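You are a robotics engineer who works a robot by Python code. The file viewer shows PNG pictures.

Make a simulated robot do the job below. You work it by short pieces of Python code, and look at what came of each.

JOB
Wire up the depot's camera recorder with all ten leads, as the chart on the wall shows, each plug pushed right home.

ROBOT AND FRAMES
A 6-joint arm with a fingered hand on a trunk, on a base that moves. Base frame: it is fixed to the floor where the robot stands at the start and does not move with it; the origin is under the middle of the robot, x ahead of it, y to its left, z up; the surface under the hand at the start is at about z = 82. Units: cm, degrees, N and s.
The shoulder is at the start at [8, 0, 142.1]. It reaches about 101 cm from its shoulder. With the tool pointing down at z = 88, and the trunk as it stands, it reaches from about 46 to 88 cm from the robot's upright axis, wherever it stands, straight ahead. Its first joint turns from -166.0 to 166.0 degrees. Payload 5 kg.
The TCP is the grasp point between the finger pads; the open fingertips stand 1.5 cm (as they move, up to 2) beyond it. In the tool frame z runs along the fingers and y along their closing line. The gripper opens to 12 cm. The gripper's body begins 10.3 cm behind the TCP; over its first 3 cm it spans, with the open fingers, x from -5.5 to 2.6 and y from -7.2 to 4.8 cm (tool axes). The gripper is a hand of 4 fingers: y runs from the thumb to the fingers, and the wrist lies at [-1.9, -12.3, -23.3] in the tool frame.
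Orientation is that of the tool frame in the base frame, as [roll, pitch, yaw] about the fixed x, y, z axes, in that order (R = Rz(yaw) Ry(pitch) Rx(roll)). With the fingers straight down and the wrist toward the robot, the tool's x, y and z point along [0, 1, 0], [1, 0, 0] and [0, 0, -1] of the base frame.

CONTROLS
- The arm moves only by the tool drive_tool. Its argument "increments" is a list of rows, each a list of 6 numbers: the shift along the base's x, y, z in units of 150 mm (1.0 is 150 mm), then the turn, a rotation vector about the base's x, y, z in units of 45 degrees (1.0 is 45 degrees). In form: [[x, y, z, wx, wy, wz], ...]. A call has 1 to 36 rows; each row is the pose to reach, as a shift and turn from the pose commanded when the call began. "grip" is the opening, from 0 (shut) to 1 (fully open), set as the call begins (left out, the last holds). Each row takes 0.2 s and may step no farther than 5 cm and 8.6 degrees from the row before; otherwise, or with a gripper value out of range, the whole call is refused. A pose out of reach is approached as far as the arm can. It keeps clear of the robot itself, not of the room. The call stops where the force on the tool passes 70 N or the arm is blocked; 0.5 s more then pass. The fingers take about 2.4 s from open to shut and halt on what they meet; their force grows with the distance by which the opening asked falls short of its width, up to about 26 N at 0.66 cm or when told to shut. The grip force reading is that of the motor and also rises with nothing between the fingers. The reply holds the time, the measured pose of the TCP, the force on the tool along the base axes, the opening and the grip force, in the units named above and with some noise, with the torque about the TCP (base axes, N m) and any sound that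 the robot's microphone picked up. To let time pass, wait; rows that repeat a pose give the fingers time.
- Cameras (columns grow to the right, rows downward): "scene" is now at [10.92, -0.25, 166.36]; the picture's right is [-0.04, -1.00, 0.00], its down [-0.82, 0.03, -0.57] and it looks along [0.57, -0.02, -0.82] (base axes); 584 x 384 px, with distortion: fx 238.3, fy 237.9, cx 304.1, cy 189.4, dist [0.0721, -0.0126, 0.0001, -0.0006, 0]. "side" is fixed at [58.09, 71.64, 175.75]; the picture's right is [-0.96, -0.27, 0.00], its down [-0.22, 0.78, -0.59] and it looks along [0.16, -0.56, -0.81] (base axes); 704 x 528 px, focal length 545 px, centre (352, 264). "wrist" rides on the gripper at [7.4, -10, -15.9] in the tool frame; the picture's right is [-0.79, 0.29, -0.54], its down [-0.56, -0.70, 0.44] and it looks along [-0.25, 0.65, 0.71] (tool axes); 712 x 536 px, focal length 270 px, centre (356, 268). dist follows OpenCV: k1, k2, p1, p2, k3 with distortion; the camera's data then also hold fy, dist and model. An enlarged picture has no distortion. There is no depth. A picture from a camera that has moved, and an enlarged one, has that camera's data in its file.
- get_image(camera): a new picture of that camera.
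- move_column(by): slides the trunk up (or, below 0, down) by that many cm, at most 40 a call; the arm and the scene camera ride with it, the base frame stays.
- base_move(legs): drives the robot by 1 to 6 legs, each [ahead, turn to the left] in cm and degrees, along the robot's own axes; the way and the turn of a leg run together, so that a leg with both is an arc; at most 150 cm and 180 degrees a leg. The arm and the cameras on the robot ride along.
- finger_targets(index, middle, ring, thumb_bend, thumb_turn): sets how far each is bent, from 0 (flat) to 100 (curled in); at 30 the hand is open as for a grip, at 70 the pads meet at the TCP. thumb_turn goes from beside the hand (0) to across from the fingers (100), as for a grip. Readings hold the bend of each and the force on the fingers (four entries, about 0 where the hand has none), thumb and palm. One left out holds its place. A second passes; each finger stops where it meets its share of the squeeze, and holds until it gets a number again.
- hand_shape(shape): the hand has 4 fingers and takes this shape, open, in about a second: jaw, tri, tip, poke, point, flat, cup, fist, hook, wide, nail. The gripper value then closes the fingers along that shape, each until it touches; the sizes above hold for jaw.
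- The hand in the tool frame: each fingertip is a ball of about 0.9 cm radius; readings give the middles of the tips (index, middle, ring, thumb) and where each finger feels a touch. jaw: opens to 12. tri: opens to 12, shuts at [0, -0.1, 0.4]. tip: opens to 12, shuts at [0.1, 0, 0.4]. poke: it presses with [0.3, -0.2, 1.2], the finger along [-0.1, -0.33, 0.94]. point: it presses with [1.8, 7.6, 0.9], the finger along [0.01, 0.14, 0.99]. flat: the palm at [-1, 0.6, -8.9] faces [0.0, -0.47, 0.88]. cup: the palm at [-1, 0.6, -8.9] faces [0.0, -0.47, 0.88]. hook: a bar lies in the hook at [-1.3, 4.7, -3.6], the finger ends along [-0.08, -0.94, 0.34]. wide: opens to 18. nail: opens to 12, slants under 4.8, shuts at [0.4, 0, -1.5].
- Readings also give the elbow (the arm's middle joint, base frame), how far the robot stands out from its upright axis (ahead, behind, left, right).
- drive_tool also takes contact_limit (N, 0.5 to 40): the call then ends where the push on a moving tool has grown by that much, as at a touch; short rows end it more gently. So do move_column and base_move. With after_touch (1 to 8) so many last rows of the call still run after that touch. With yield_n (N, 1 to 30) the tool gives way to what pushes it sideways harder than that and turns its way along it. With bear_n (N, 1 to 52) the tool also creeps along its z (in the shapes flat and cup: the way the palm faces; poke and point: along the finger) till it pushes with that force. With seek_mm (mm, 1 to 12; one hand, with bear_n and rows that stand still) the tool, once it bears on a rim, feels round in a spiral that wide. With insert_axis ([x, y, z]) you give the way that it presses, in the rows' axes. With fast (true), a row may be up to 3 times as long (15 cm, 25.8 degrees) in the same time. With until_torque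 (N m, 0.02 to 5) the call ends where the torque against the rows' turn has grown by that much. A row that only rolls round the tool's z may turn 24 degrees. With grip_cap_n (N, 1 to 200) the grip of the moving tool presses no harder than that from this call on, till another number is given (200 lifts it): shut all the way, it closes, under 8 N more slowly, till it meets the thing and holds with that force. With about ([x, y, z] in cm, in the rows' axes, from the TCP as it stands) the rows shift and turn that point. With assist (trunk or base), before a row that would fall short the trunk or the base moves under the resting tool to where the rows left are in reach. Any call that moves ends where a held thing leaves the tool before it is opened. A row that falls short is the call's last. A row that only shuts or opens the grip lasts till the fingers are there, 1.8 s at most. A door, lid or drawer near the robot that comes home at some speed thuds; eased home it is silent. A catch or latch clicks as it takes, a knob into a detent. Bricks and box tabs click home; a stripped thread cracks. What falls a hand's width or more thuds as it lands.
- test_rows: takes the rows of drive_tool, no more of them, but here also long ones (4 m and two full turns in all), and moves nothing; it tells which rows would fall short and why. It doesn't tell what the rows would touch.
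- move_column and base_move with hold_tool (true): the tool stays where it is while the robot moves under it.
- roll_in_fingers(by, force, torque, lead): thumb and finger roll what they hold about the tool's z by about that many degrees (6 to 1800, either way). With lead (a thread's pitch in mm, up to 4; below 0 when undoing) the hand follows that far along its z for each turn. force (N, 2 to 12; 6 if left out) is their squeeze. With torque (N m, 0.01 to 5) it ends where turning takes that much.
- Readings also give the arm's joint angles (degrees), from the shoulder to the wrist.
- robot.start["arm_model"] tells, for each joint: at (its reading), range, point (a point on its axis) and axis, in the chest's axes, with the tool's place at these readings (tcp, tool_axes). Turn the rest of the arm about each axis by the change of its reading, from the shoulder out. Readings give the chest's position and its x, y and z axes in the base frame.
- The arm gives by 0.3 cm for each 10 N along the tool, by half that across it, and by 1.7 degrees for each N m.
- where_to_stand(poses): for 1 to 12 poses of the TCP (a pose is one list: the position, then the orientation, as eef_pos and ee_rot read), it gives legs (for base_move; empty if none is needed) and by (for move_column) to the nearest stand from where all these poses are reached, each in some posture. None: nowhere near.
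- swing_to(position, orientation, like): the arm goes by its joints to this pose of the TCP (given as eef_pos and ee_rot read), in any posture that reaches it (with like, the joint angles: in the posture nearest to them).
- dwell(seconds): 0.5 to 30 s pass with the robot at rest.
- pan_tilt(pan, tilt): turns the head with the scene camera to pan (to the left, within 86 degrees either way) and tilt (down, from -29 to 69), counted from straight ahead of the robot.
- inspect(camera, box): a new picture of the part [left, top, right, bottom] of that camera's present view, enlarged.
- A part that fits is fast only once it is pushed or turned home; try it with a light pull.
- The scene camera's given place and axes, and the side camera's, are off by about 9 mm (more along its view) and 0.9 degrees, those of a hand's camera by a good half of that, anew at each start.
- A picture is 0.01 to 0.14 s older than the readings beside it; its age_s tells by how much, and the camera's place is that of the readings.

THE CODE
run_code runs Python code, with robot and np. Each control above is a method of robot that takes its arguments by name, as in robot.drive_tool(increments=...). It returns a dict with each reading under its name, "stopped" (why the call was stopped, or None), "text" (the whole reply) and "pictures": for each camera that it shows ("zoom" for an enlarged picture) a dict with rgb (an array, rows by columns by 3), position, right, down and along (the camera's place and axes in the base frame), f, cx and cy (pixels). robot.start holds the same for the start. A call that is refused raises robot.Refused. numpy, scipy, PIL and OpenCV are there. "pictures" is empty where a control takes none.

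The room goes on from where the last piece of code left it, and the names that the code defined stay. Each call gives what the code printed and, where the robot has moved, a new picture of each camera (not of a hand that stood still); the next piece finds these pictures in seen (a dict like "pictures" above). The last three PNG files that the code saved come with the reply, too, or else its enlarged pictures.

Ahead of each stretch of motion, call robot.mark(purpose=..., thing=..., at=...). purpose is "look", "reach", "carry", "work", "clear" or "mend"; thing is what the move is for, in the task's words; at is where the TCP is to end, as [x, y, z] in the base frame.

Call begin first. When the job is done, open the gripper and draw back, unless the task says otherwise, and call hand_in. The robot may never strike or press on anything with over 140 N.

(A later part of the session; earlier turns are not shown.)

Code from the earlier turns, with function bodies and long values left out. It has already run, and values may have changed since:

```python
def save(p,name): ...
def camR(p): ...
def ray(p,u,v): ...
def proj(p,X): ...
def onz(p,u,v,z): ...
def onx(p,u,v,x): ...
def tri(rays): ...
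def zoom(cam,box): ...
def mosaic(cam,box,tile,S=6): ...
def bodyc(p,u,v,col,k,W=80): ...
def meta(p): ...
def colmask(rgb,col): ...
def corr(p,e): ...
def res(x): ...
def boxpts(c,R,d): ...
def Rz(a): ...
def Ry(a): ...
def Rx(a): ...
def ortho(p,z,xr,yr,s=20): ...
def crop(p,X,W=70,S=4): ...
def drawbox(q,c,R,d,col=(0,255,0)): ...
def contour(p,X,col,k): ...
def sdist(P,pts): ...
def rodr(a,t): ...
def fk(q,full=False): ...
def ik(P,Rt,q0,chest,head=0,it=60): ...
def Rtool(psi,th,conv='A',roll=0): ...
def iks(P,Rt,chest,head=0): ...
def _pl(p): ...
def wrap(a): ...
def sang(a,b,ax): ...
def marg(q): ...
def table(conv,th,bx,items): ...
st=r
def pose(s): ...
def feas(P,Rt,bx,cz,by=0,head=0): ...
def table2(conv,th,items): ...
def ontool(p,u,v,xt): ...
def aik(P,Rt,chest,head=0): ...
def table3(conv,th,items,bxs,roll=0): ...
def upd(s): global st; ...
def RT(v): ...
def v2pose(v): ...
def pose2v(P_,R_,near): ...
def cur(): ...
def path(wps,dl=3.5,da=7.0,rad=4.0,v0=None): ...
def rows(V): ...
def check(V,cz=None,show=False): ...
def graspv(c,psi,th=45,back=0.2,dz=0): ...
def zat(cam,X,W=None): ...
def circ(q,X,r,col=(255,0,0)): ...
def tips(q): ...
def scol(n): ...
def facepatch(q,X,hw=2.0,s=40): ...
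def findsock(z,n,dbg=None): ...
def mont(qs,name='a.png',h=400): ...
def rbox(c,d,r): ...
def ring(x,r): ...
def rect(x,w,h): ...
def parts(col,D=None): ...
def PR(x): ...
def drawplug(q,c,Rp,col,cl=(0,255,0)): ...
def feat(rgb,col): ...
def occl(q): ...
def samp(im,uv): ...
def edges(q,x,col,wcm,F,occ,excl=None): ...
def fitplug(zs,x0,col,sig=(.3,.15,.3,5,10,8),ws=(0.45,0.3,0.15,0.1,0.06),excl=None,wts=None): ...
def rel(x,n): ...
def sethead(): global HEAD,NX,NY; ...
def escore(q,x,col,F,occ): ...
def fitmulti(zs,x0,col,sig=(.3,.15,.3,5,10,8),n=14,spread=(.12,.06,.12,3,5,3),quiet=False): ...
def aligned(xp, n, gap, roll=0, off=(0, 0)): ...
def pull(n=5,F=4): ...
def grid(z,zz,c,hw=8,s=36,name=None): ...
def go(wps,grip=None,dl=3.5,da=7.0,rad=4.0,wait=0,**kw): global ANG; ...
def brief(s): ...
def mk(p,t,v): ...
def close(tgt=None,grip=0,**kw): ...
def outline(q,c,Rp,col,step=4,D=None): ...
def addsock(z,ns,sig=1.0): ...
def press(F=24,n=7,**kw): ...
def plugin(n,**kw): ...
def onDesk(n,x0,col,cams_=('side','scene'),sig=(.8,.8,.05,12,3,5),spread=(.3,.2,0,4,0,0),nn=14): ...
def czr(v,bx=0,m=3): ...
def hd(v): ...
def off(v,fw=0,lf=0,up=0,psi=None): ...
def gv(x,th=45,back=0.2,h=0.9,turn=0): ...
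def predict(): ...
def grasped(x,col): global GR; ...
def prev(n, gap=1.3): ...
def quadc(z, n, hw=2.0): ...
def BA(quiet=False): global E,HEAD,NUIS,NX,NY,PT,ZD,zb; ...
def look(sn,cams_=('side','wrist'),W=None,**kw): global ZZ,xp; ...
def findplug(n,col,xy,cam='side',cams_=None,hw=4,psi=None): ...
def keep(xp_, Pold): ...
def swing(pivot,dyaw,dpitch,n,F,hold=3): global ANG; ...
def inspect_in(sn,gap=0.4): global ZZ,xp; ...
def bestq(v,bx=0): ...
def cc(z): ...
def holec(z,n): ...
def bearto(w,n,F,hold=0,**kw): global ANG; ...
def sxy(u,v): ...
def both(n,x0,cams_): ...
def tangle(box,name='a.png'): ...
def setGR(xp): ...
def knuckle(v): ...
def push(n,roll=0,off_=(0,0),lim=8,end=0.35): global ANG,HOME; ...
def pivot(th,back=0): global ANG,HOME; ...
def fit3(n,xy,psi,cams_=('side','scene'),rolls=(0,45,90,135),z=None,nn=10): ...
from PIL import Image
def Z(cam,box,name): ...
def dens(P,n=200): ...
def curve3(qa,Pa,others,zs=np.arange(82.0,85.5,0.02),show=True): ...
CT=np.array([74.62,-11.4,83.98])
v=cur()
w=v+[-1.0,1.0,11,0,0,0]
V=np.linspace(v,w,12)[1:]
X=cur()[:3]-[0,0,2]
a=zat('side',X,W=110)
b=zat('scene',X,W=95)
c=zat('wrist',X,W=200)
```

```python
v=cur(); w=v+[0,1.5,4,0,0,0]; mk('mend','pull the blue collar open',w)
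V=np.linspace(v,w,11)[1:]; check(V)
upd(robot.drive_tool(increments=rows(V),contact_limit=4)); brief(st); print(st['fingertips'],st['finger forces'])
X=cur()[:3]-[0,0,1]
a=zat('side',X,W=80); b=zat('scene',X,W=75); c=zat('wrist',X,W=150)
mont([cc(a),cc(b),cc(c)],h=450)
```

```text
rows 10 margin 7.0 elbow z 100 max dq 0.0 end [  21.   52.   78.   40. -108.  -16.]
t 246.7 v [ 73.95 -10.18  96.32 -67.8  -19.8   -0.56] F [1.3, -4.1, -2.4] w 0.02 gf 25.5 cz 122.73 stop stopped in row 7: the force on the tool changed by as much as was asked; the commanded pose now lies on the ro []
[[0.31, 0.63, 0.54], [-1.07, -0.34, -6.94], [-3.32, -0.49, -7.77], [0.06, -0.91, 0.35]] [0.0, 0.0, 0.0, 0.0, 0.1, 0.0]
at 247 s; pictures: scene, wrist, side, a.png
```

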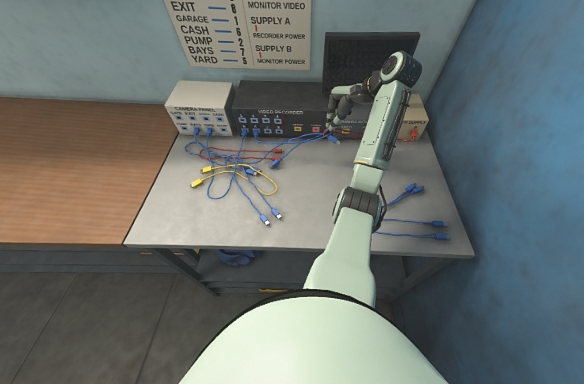

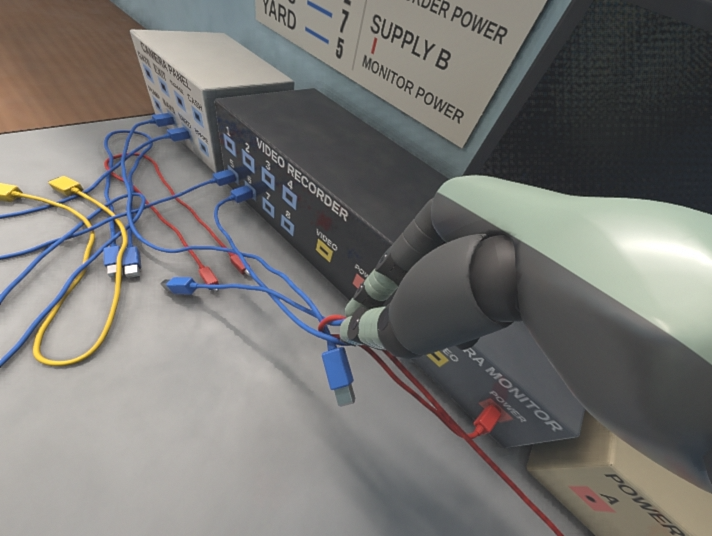

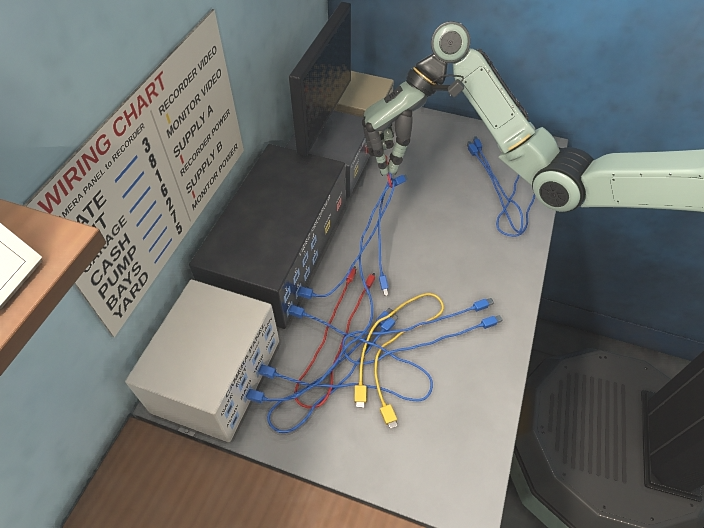

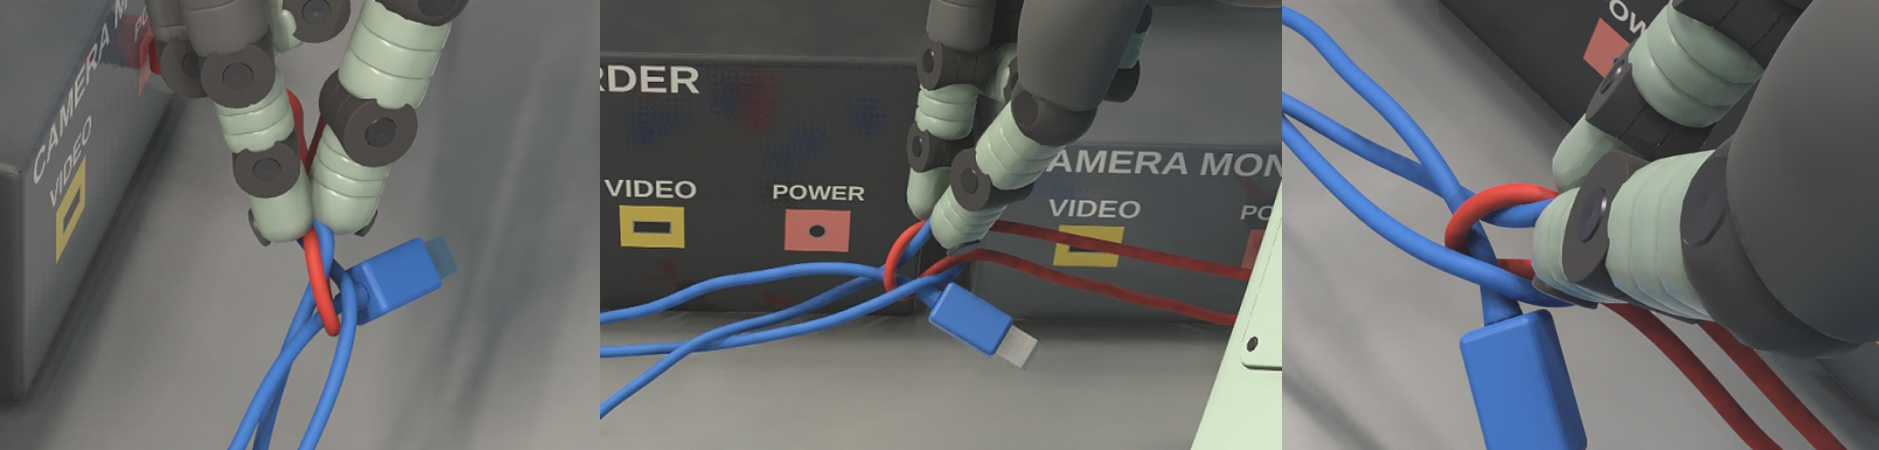

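```python
v=cur(); w=np.r_[74.0,-12.0,84.3,-68,-20,0]; mk('mend','lay the hitch down to pinch the collar alone',w)
go([w])
up=w+[0,0,1.6,0,0,0]
upd(robot.drive_tool(increments=rows([cur(),cur(),w+[0,0,0.8,0,0,0],up]),grip=0.17)); brief(st)
X=np.array([74.0,-11.2,83.3])
a=zat('side',X,W=50); b=zat('scene',X,W=45); c=zat('wrist',X,W=100)
KA,KB,KC=cc(a),cc(b),cc(c)
for z,n in zip((KA,KB,KC),'123'): Image.fromarray(np.asarray(z['rgb']).astype(np.uint8)).save(f'/tmp/z{n}.png')
```

```text
rows 6 margin 9.6 elbow z 96 max dq 3.0 end [ 24.  44.  69.  39. -95. -29.]
t 248.5 v [ 74.07 -11.94  84.25 -68.04 -20.2    0.66] F [0.3, 0.7, 0.2] w 0.02 gf 25.9 cz 122.73 stop  []
t 250.2 v [ 73.99 -11.88  86.03 -68.1  -19.7   -0.  ] F [0.5, 0.7, 0.2] w 1.95 gf 0.0 cz 122.92 stop  []
at 250 s; pictures: scene, wrist, side, z1.png, z2.png, z3.png
```

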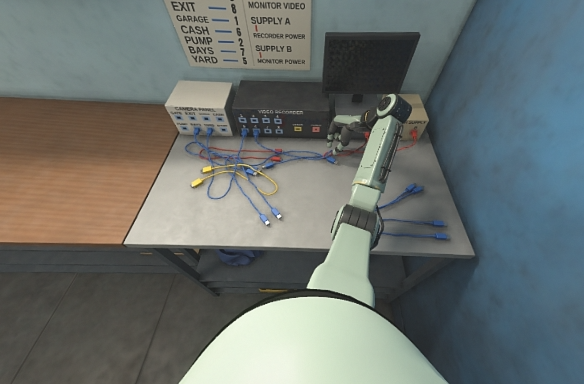

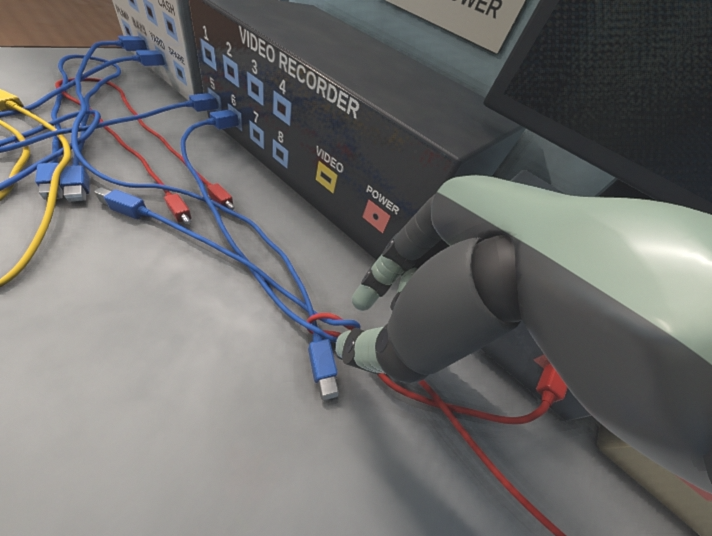

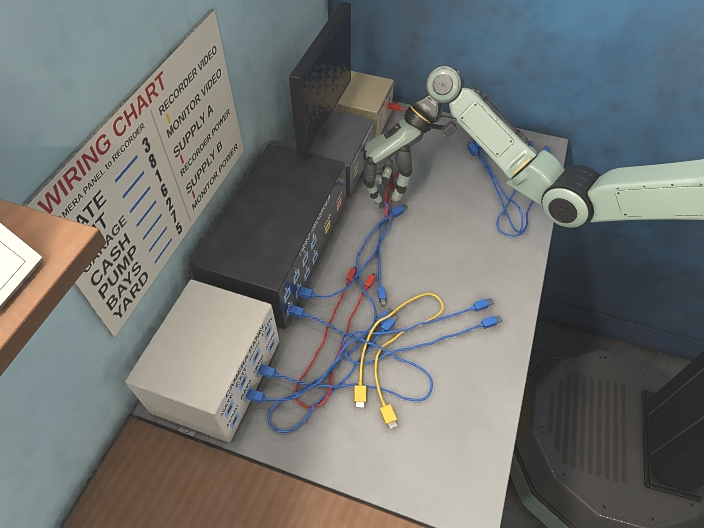

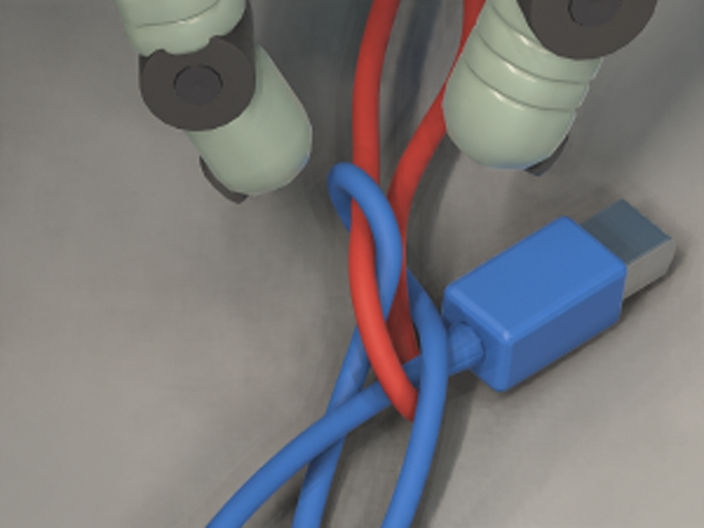

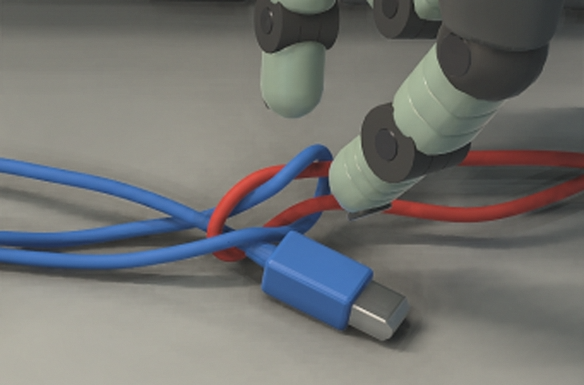

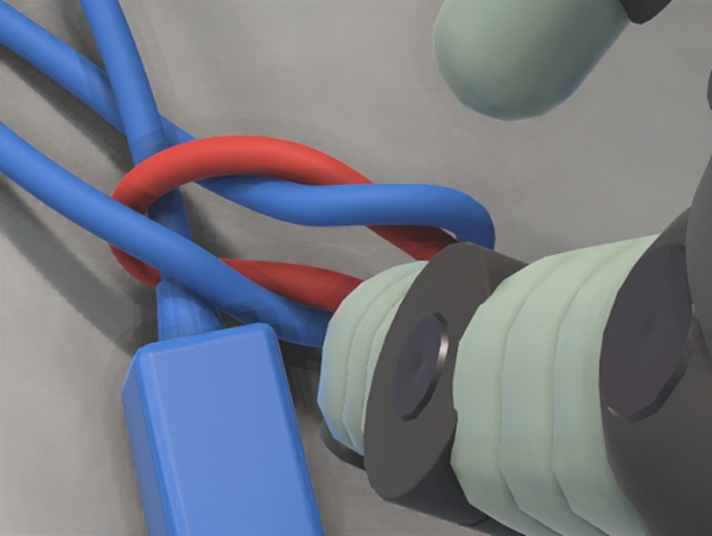

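```python
print('collar'); C3=curve3(KA,[(352,370),(380,300),(389,255),(384,218),(365,192),(345,176),(341,195),(348,220)],[(KB,[(120,232),(190,222),(240,203),(275,183),(300,160),(318,150),(327,162),(324,185),(318,210),(300,228)]),(KC,[(120,105),(200,170),(260,198),(320,205),(380,203),(440,205),(470,222),(478,245)])])
print('U'); U3=curve3(KA,[(384,0),(368,80),(366,150),(362,230),(366,290),(385,365),(405,405)],[(KB,[(584,160),(470,157),(400,160),(330,168),(280,172),(240,190),(218,222),(218,250)]),(KC,[(470,262),(420,238),(370,205),(320,177),(260,157),(200,158),(150,180),(122,215)])])
print('L'); L3=curve3(KA,[(470,40),(425,145),(402,200),(400,280),(405,345)],[(KB,[(584,178),(520,203),(470,214),(400,208),(330,204),(295,212),(270,226),(235,252)])])
```

```text
collar
(352, 370) [73.57 -9.11 83.18] h 1.05 err 0.14
(380, 300) [73.36 -9.94 84.02] h 1.89 err 0.14
(389, 255) [ 73.36 -10.47  84.52] h 2.39 err 0.15
(384, 218) [ 73.57 -10.91  84.86] h 2.73 err 0.14
(365, 192) [ 73.99 -11.32  84.92] h 2.79 err 0.14
(345, 176) [ 74.4  -11.68  84.8 ] h 2.67 err 0.16
(341, 195) [ 74.4  -11.46  84.58] h 2.45 err 0.13
(348, 220) [ 74.2  -11.15  84.38] h 2.25 err 0.13
U
(384, 0) [ 74.59 -14.99  85.48] h 3.35 err 3.56
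(368, 80) [ 74.42 -13.19  85.48] h 3.35 err 1.63
(366, 150) [ 74.24 -12.47  84.64] h 2.51 err 0.47
(362, 230) [ 73.91 -10.89  84.5 ] h 2.37 err 0.20
(366, 290) [73.57 -9.79 84.36] h 2.23 err 0.18
(385, 365) [73.02 -8.97 83.62] h 1.49 err 0.08
(405, 405) [72.62 -8.83 82.94] h 0.81 err 0.15
L
(470, 40) [ 73.46 -16.92  82.94] h 0.81 err 0.01
(425, 145) [ 73.62 -14.39  82.96] h 0.83 err 0.01
(402, 200) [ 73.67 -12.92  83.16] h 1.03 err 0.01
(400, 280) [ 73.27 -11.14  83.24] h 1.11 err 0.00
(405, 345) [ 72.94 -10.21  82.78] h 0.65 err 0.01
at 250 s; pictures: none, as the robot has not moved
```

```python
g=np.r_[74.1,-11.45,84.85,8,30,0]; hov=g+[0,0,2.2,0,0,0]
print(czr(g),czr(g+[0,2,12,0,0,0]),knuckle(g))
mk('mend','pinch the blue collar alone',g)
go([hov+[0,0,1,-15,-10,0],hov,g],grip=0.16)
X=g[:3]-[0,0,0.8]
a=zat('side',X,W=50); b=zat('scene',X,W=45); c=zat('wrist',X,W=100)
KA,KB,KC=cc(a),cc(b),cc(c); print(st['fingertips'])
for q in (KA,KB,KC): circ(q,cur()[:3],0.05,(0,255,0))
mont([KA,KB,KC],h=450)
```

```text
(120, 147) (126, 156) 7.048342823972347
rows 16 margin 8.1 elbow z 96 max dq 7.0 end [  23.   43.   72.   48. -105. -114.]
t 253.8 v [ 74.1  -11.58  84.77   7.5   29.8   -0.35] F [-0.2, -0.4, 1.5] w 1.76 gf 0.0 cz 122.92 stop  []
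[[0.1, 1.88, 0.5], [-1.11, -0.45, -5.62], [-3.29, -0.83, -6.58], [-0.03, -1.98, 0.38]]
at 254 s; pictures: scene, wrist, side, a.png
```

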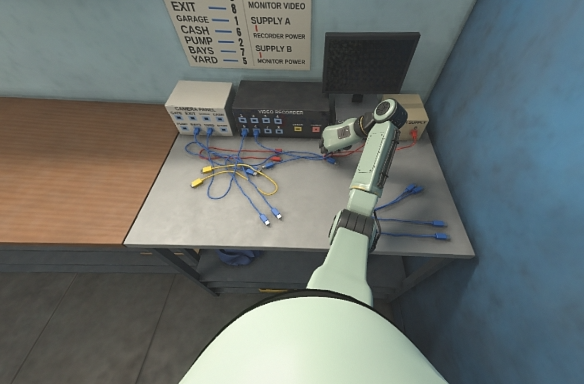

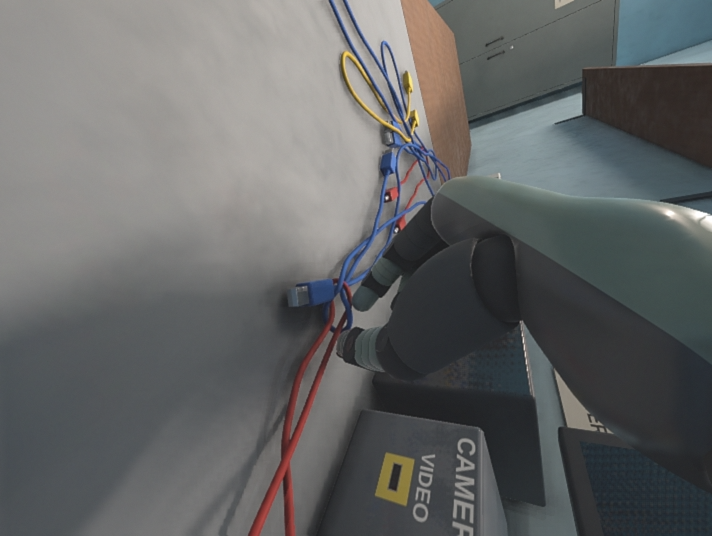

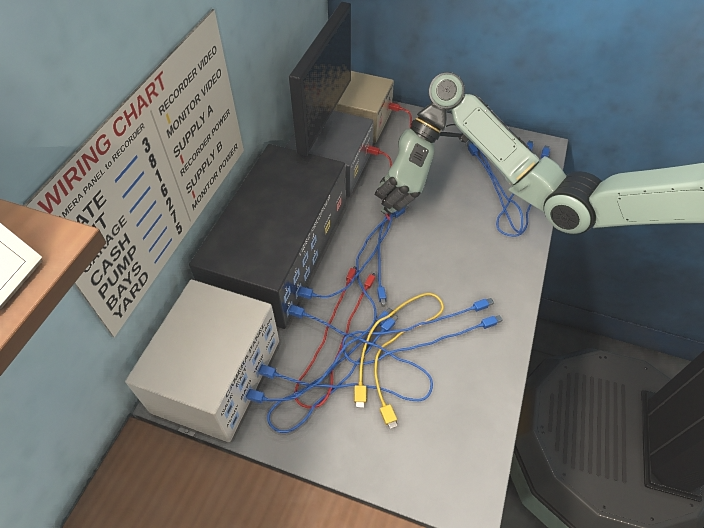

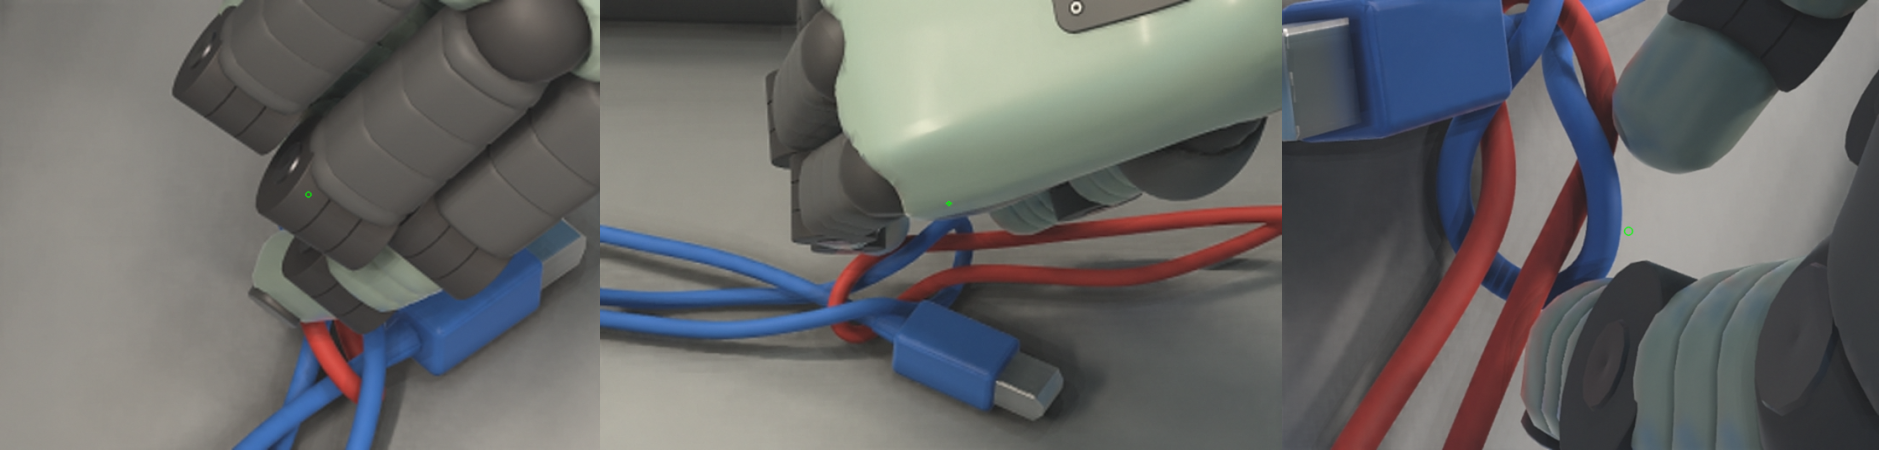

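```python
g2=cur()+[0.05,-0.05,-0.45,0,0,0]
upd(robot.drive_tool(increments=rows([g2]))); close(); upd(robot.drive_tool(increments=[[0]*6]*2,grip=0)); brief(st); print(st['fingertips'])
w=cur()+[0,0,2,0,0,0]
upd(robot.drive_tool(increments=rows(np.linspace(cur(),w,3)[1:]))); brief(st)
X=cur()[:3]-[0,0,0.8]
b=zat('scene',X,W=45); c=zat('wrist',X,W=100)
KB,KC=cc(b),cc(c); print(st['fingertips'])
for q in (KB,KC): circ(q,cur()[:3],0.05,(0,255,0))
mont([KB,KC],h=520)
```

```text
t 255.5 v [ 74.08 -11.43  84.38   7.45  29.7   -0.26] F [0.4, 0.5, 0.6] w 0.01 gf 13.9 cz 122.91 stop  ['mean force: [0.05, 0.78, 1.19]']
[0.0, 0.1, 0.1, 0.0, 0.1, 0.1] [0.26, 0.95, 0.59] [-0.06, -0.96, 0.4]
t 256.4 v [ 74.09 -11.44  84.37   7.45  29.7   -0.26] F [-0.5, -0.1, 0.2] w 0.01 gf 26.1 cz 122.91 stop  ['mean force: [0.22, 0.52, 0.73]']
[[0.24, 0.66, 0.49], [-1.13, -0.44, -6.62], [-3.28, -0.73, -7.42], [-0.17, -0.35, 0.02]]
t 257.2 v [ 74.1  -11.46  86.3    7.8   29.8   -0.35] F [0.3, 0.4, -0.4] w 0.01 gf 25.7 cz 122.91 stop  []
[[0.24, 0.66, 0.49], [-1.15, -0.33, -6.89], [-3.3, -0.53, -7.69], [-0.17, -0.35, 0.02]]
at 257 s; pictures: scene, wrist, side, a.png
```

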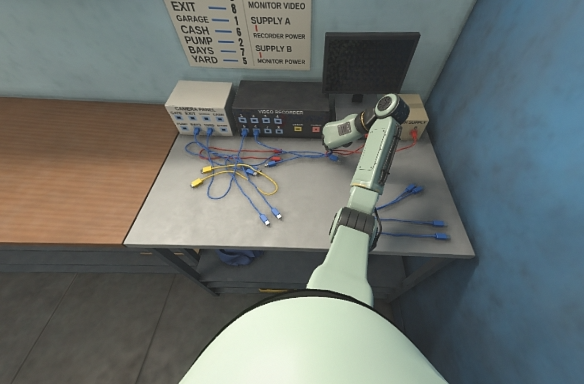

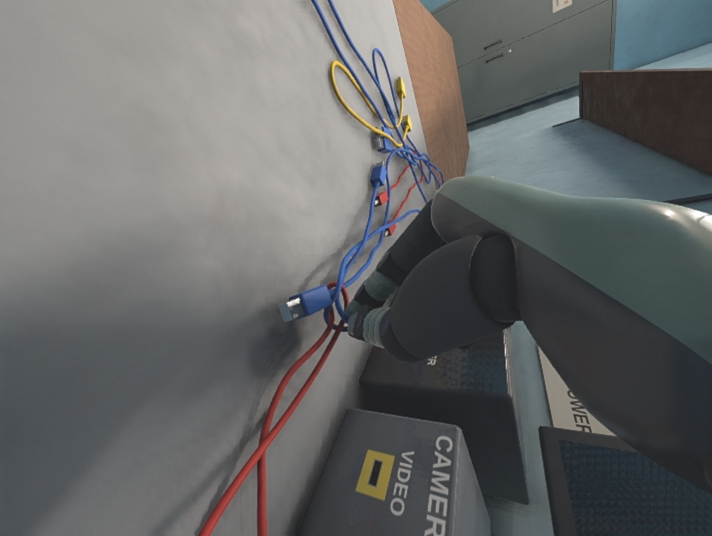

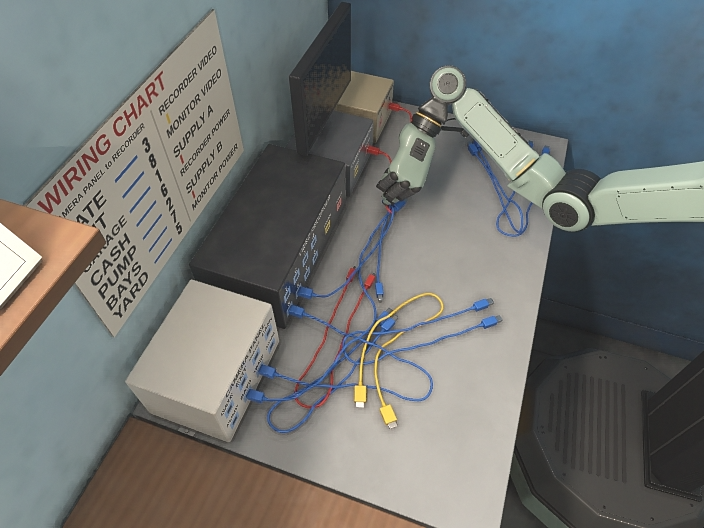

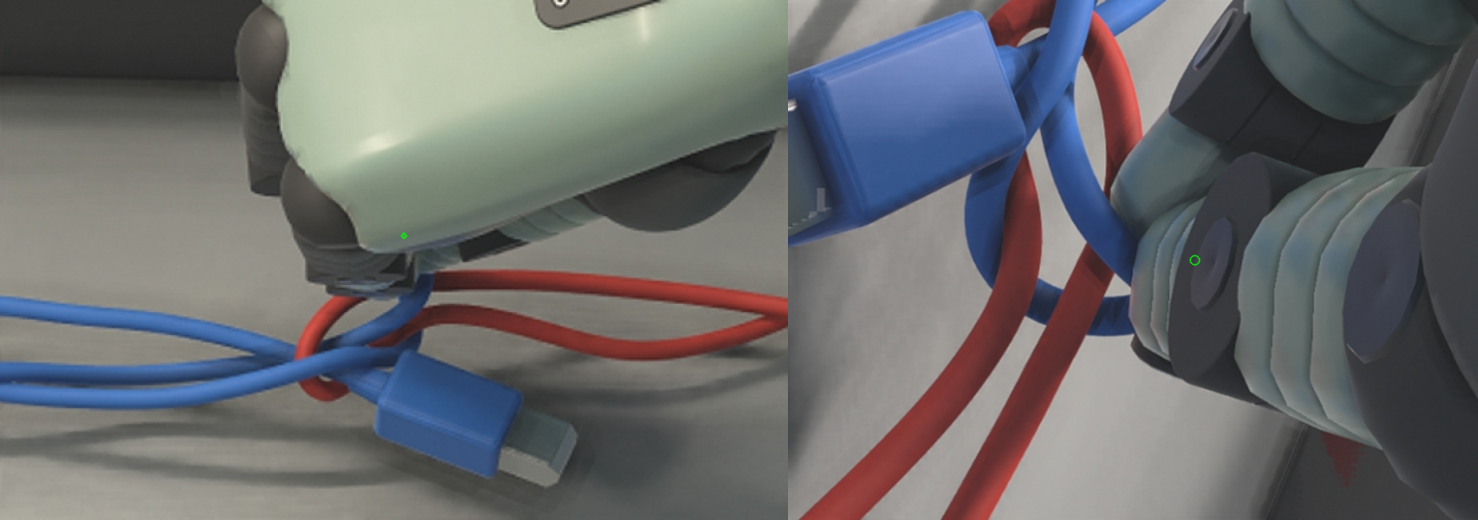

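```python
mk('mend','pull the blue collar open',cur()+[0,4,16,0,0,0])
upd(robot.move_column(by=8,contact_limit=3)); brief(st)
v=cur(); w=v+[0,3,5,0,0,0]
V=np.linspace(v,w,11)[1:]; check(V)
upd(robot.drive_tool(increments=rows(V),contact_limit=3)); brief(st); print(st['fingertips'],st['finger forces'])
X=cur()[:3]-[0,1,2]
a=zat('side',X,W=110); b=zat('scene',X,W=95); c=zat('wrist',X,W=200)
mont([cc(a),cc(b),cc(c)],h=450)
```

```text
t 262.9 v [ 74.13 -11.48  94.27   8.05  29.7   -0.26] F [0.4, 0.1, -0.8] w 0.01 gf 25.6 cz 130.71 stop  []
rows 10 margin 4.8 elbow z 104 max dq 1.0 end [  21.   45.   79.   50. -110. -105.]
t 265.3 v [74.14 -9.52 97.57  8.05 29.7  -0.26] F [-0.1, -1.3, -2.1] w 0.01 gf 25.9 cz 130.72 stop stopped in row 8: the force on the tool changed by as much as was asked; the commanded pose now lies on the ro []
[[0.24, 0.66, 0.49], [-1.15, -0.33, -6.89], [-3.3, -0.53, -7.69], [-0.23, -0.28, 0.23]] [0.1, 0.1, 0.1, 0.0, 0.0, 0.0]
at 266 s; pictures: scene, wrist, side, a.png
```

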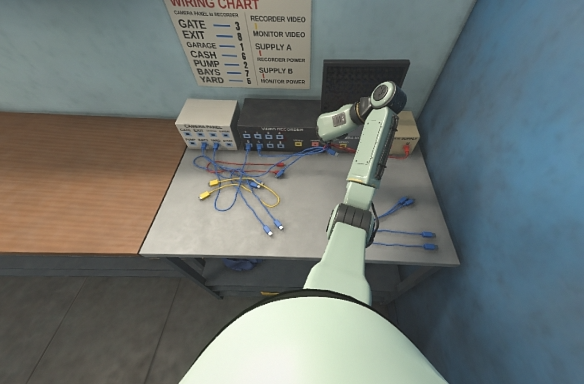

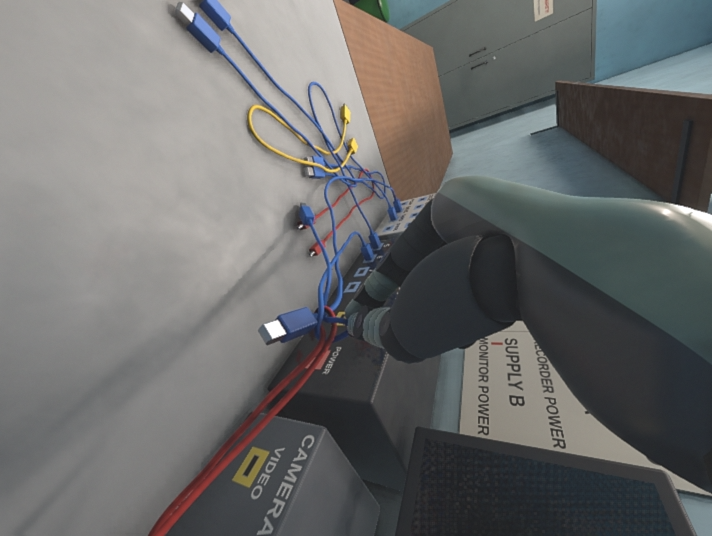

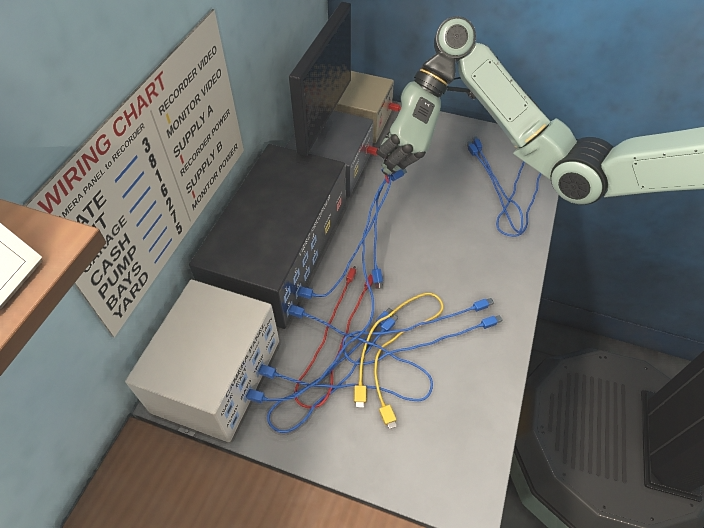

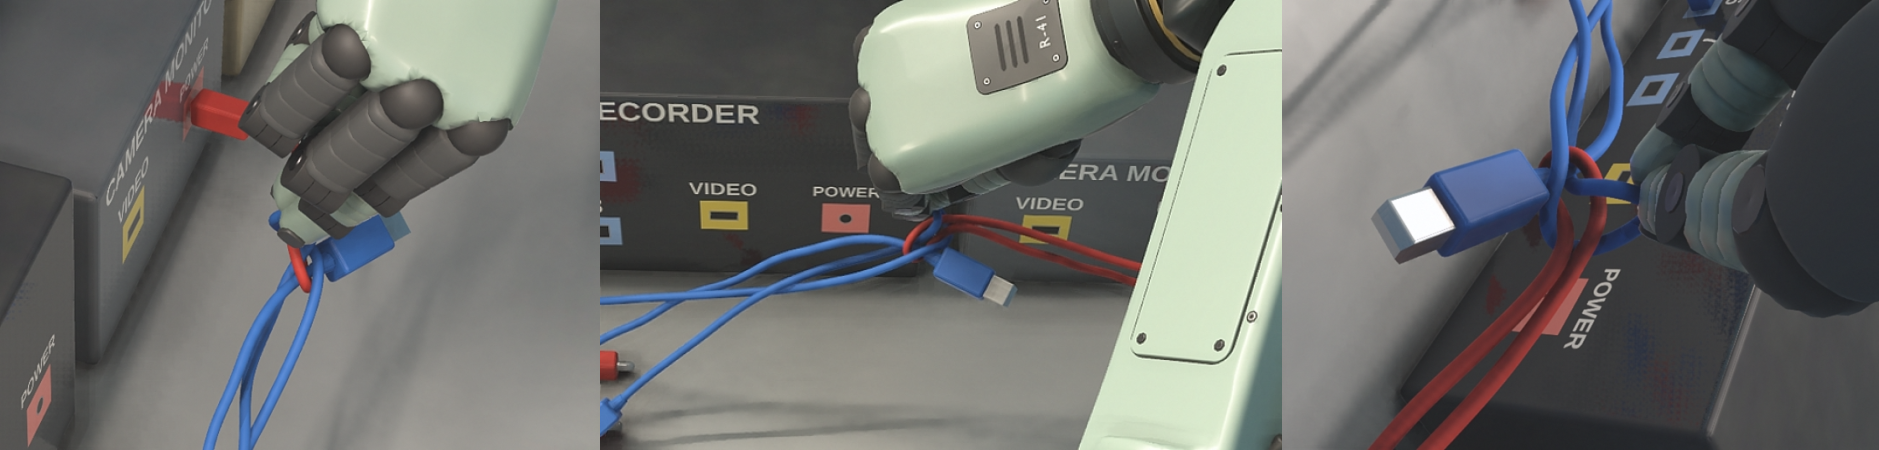

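```python
mk('mend','pull the blue collar open',cur()+[0,0,7,0,0,0])
upd(robot.move_column(by=7,contact_limit=3.5)); brief(st); print(st['fingertips'],st['finger forces'])
X=cur()[:3]-[0,1,3]
a=zat('side',X,W=110); b=zat('scene',X,W=95); c=zat('wrist',X,W=220)
mont([cc(a),cc(b),cc(c)],h=450)
```

```text
t 268.1 v [74.04 -9.5  99.69  7.95 29.7  -0.26] F [0.9, -2.0, -3.3] w 0.01 gf 26.0 cz 132.91 stop the force on the tool changed by as much as was asked; the commanded pose is now the measured one []
[[0.24, 0.66, 0.49], [-1.15, -0.33, -6.89], [-3.3, -0.53, -7.69], [-0.23, -0.28, 0.23]] [0.0, 0.0, 0.1, 0.1, 0.0, 0.0]
at 269 s; pictures: scene, wrist, side, a.png
```

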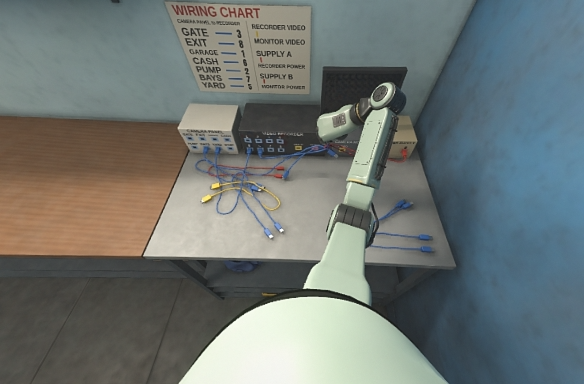

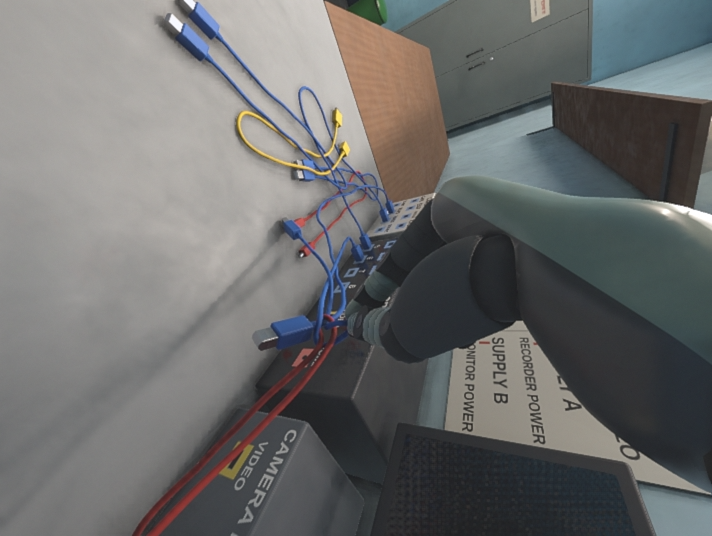

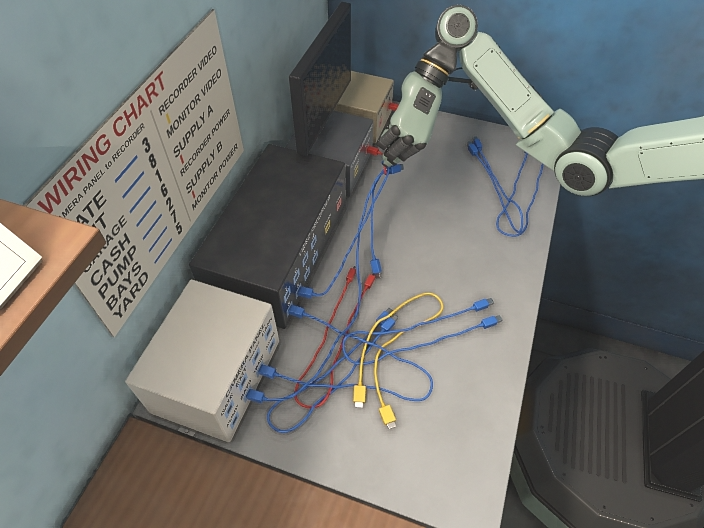

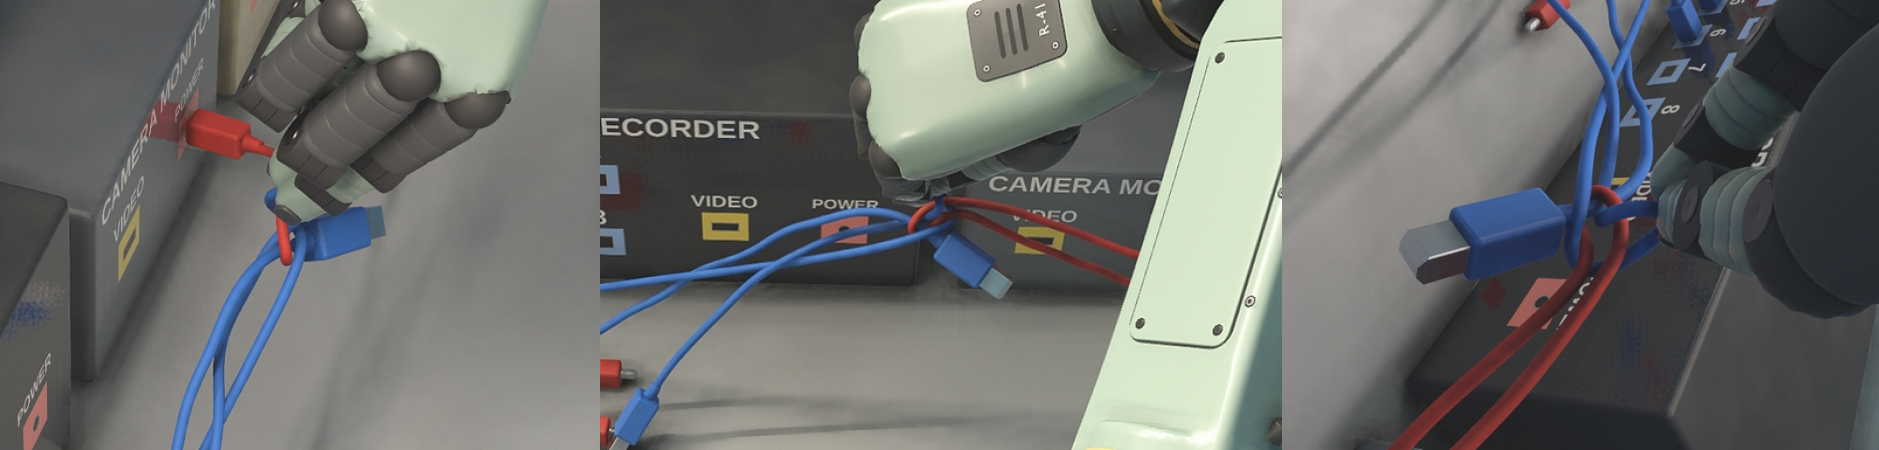

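```python
v=cur()
for d in ([0,0,0],[0,4,6],[-6,0,0],[-8,2,2]):
    print(d,[ (th,czr(np.r_[v[:3]+d,v[3],th,0])) for th in (15,30,45)])
X=cur()[:3]-[0,0,2]
c=zat('wrist',X,W=90); b=zat('scene',X,W=45); a=zat('side',X,W=50)
mont([cc(a),cc(b),cc(c)],h=480)
```

```text
[0, 0, 0] [(15, (137, 156)), (30, (129, 156)), (45, (116, 156))]
[0, 4, 6] [(15, (142, 156)), (30, (134, 156)), (45, (118, 156))]
[-6, 0, 0] [(15, (145, 156)), (30, (137, 156)), (45, (123, 156))]
[-8, 2, 2] [(15, (148, 156)), (30, (140, 156)), (45, (127, 156))]
at 269 s; pictures: none, as the robot has not moved
```

```python
mont([cc(a),cc(b),cc(c)],name='b.png',h=480)
```

```text
at 269 s; pictures: none, as the robot has not moved
```

```python
import os; print(os.getcwd(), os.path.exists('b.png'))
c=zat('wrist',X,W=90); b=zat('scene',X,W=45); a=zat('side',X,W=50)
mont([cc(a),cc(b),cc(c)],name='/tmp/m1.png',h=480)
```

```text
/workdir/runs/start0 True
at 269 s; pictures: none, as the robot has not moved
```

View /tmp/m1.png

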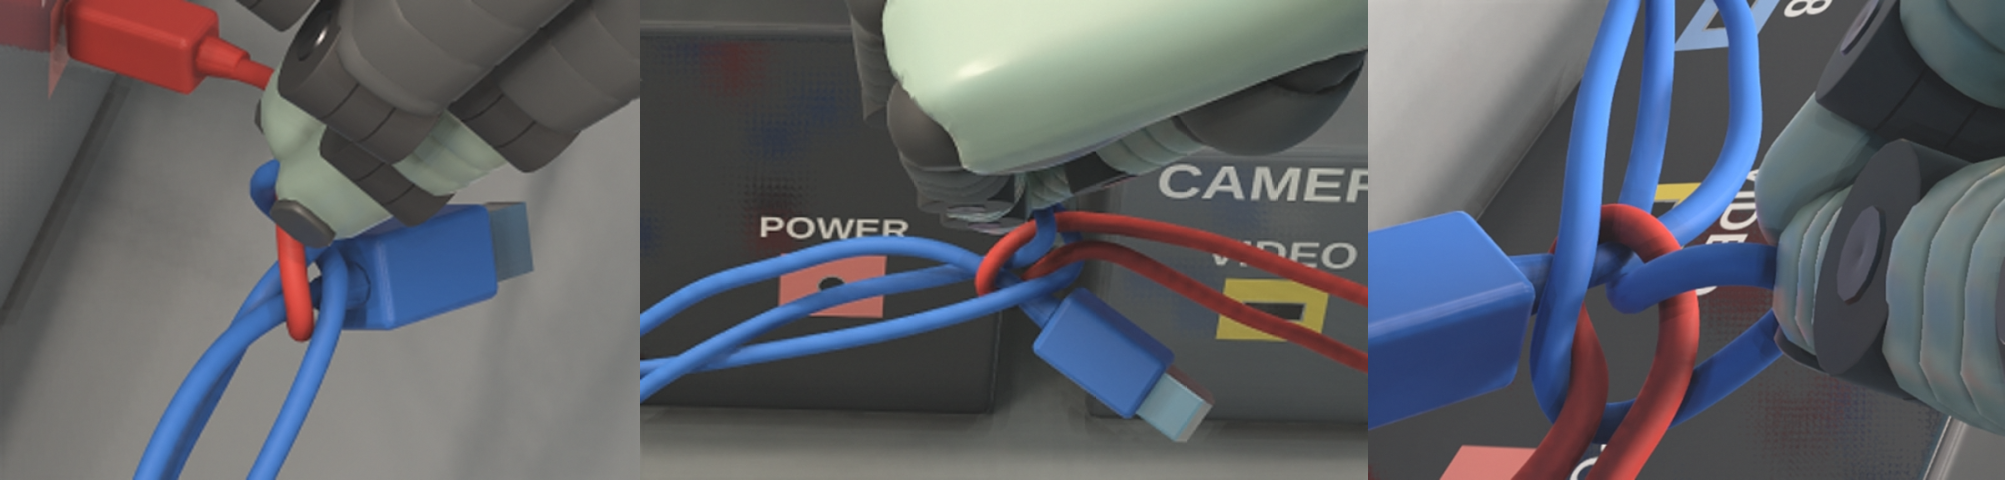

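```python
v=cur(); w=v+[-6,1.5,3.5,0,14,0]; mk('mend','pull the blue collar open',w)
V=np.linspace(v,w,15)[1:]; assert check(V)
upd(robot.drive_tool(increments=rows(V),contact_limit=4.5)); brief(st); ANG=cur()[3:]; print(st['fingertips'],st['finger forces'])
X=cur()[:3]-[0,1,2.5]
a=zat('side',X,W=90); b=zat('scene',X,W=80); c=zat('wrist',X,W=180)
mont([cc(a),cc(b),cc(c)],h=440)
```

```text
rows 14 margin 5.6 elbow z 101 max dq 2.0 end [  25.   32.  102.   58. -108. -106.]
t 272.4 v [ 68.05  -7.99 103.27   7.75  43.6   -0.58] F [-0.2, -0.7, 0.2] w 0.01 gf 25.6 cz 132.98 stop  ['heard: thud']
[[0.33, 0.43, 0.53], [-1.15, -0.33, -6.89], [-3.3, -0.53, -7.69], [-0.32, -0.31, 0.11]] [0.0, 0.0, 0.0, 0.0, 0.0, 0.0]
at 272 s; pictures: scene, wrist, side, a.png
```

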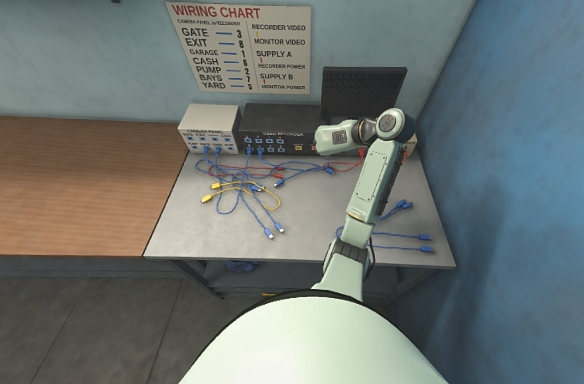

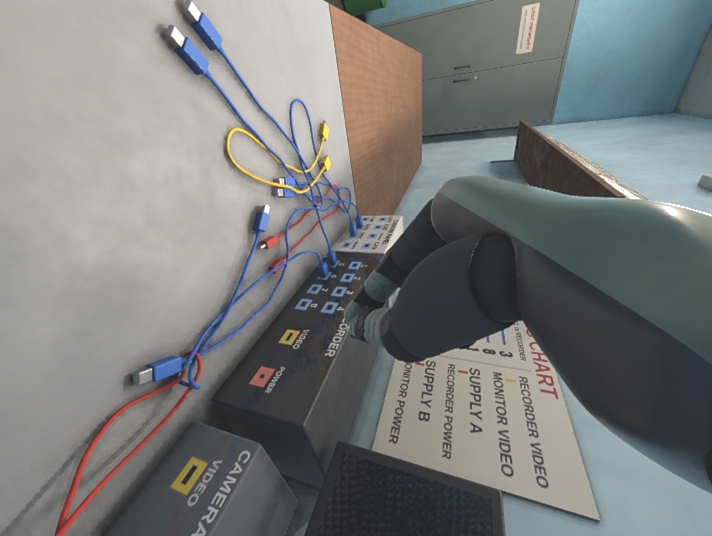

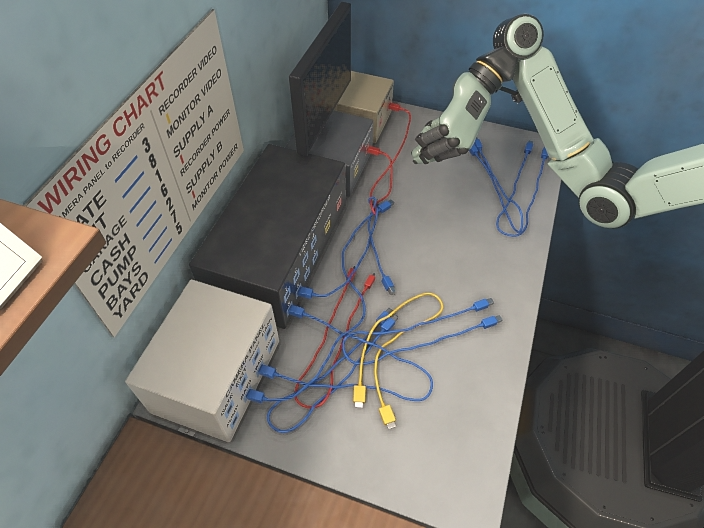

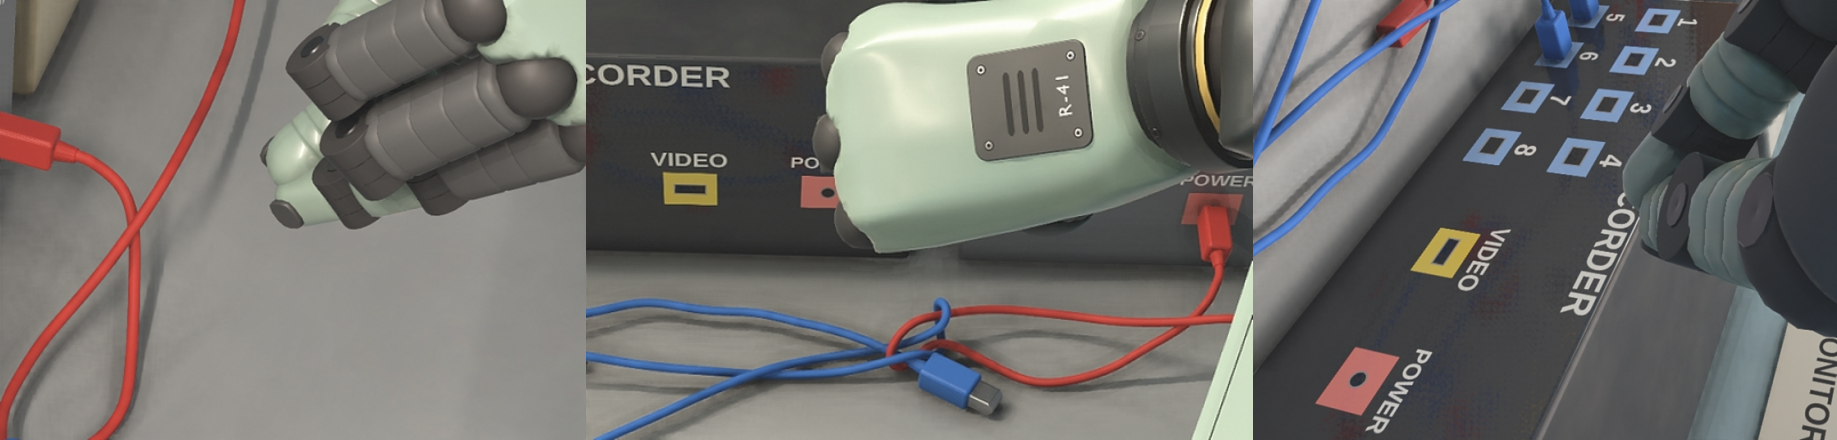

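```python
X=np.array([75.5,-11.2,83.3])
a=zat('side',X,W=60); b=zat('scene',X,W=55); c=zat('wrist',X,W=115)
KA,KB,KC=cc(a),cc(b),cc(c)
for z,n in zip((KA,KB,KC),'123'): Image.fromarray(np.asarray(z['rgb']).astype(np.uint8)).save(f'/tmp/z{n}.png')
```

```text
at 272 s; pictures: z1.png, z2.png, z3.png
```

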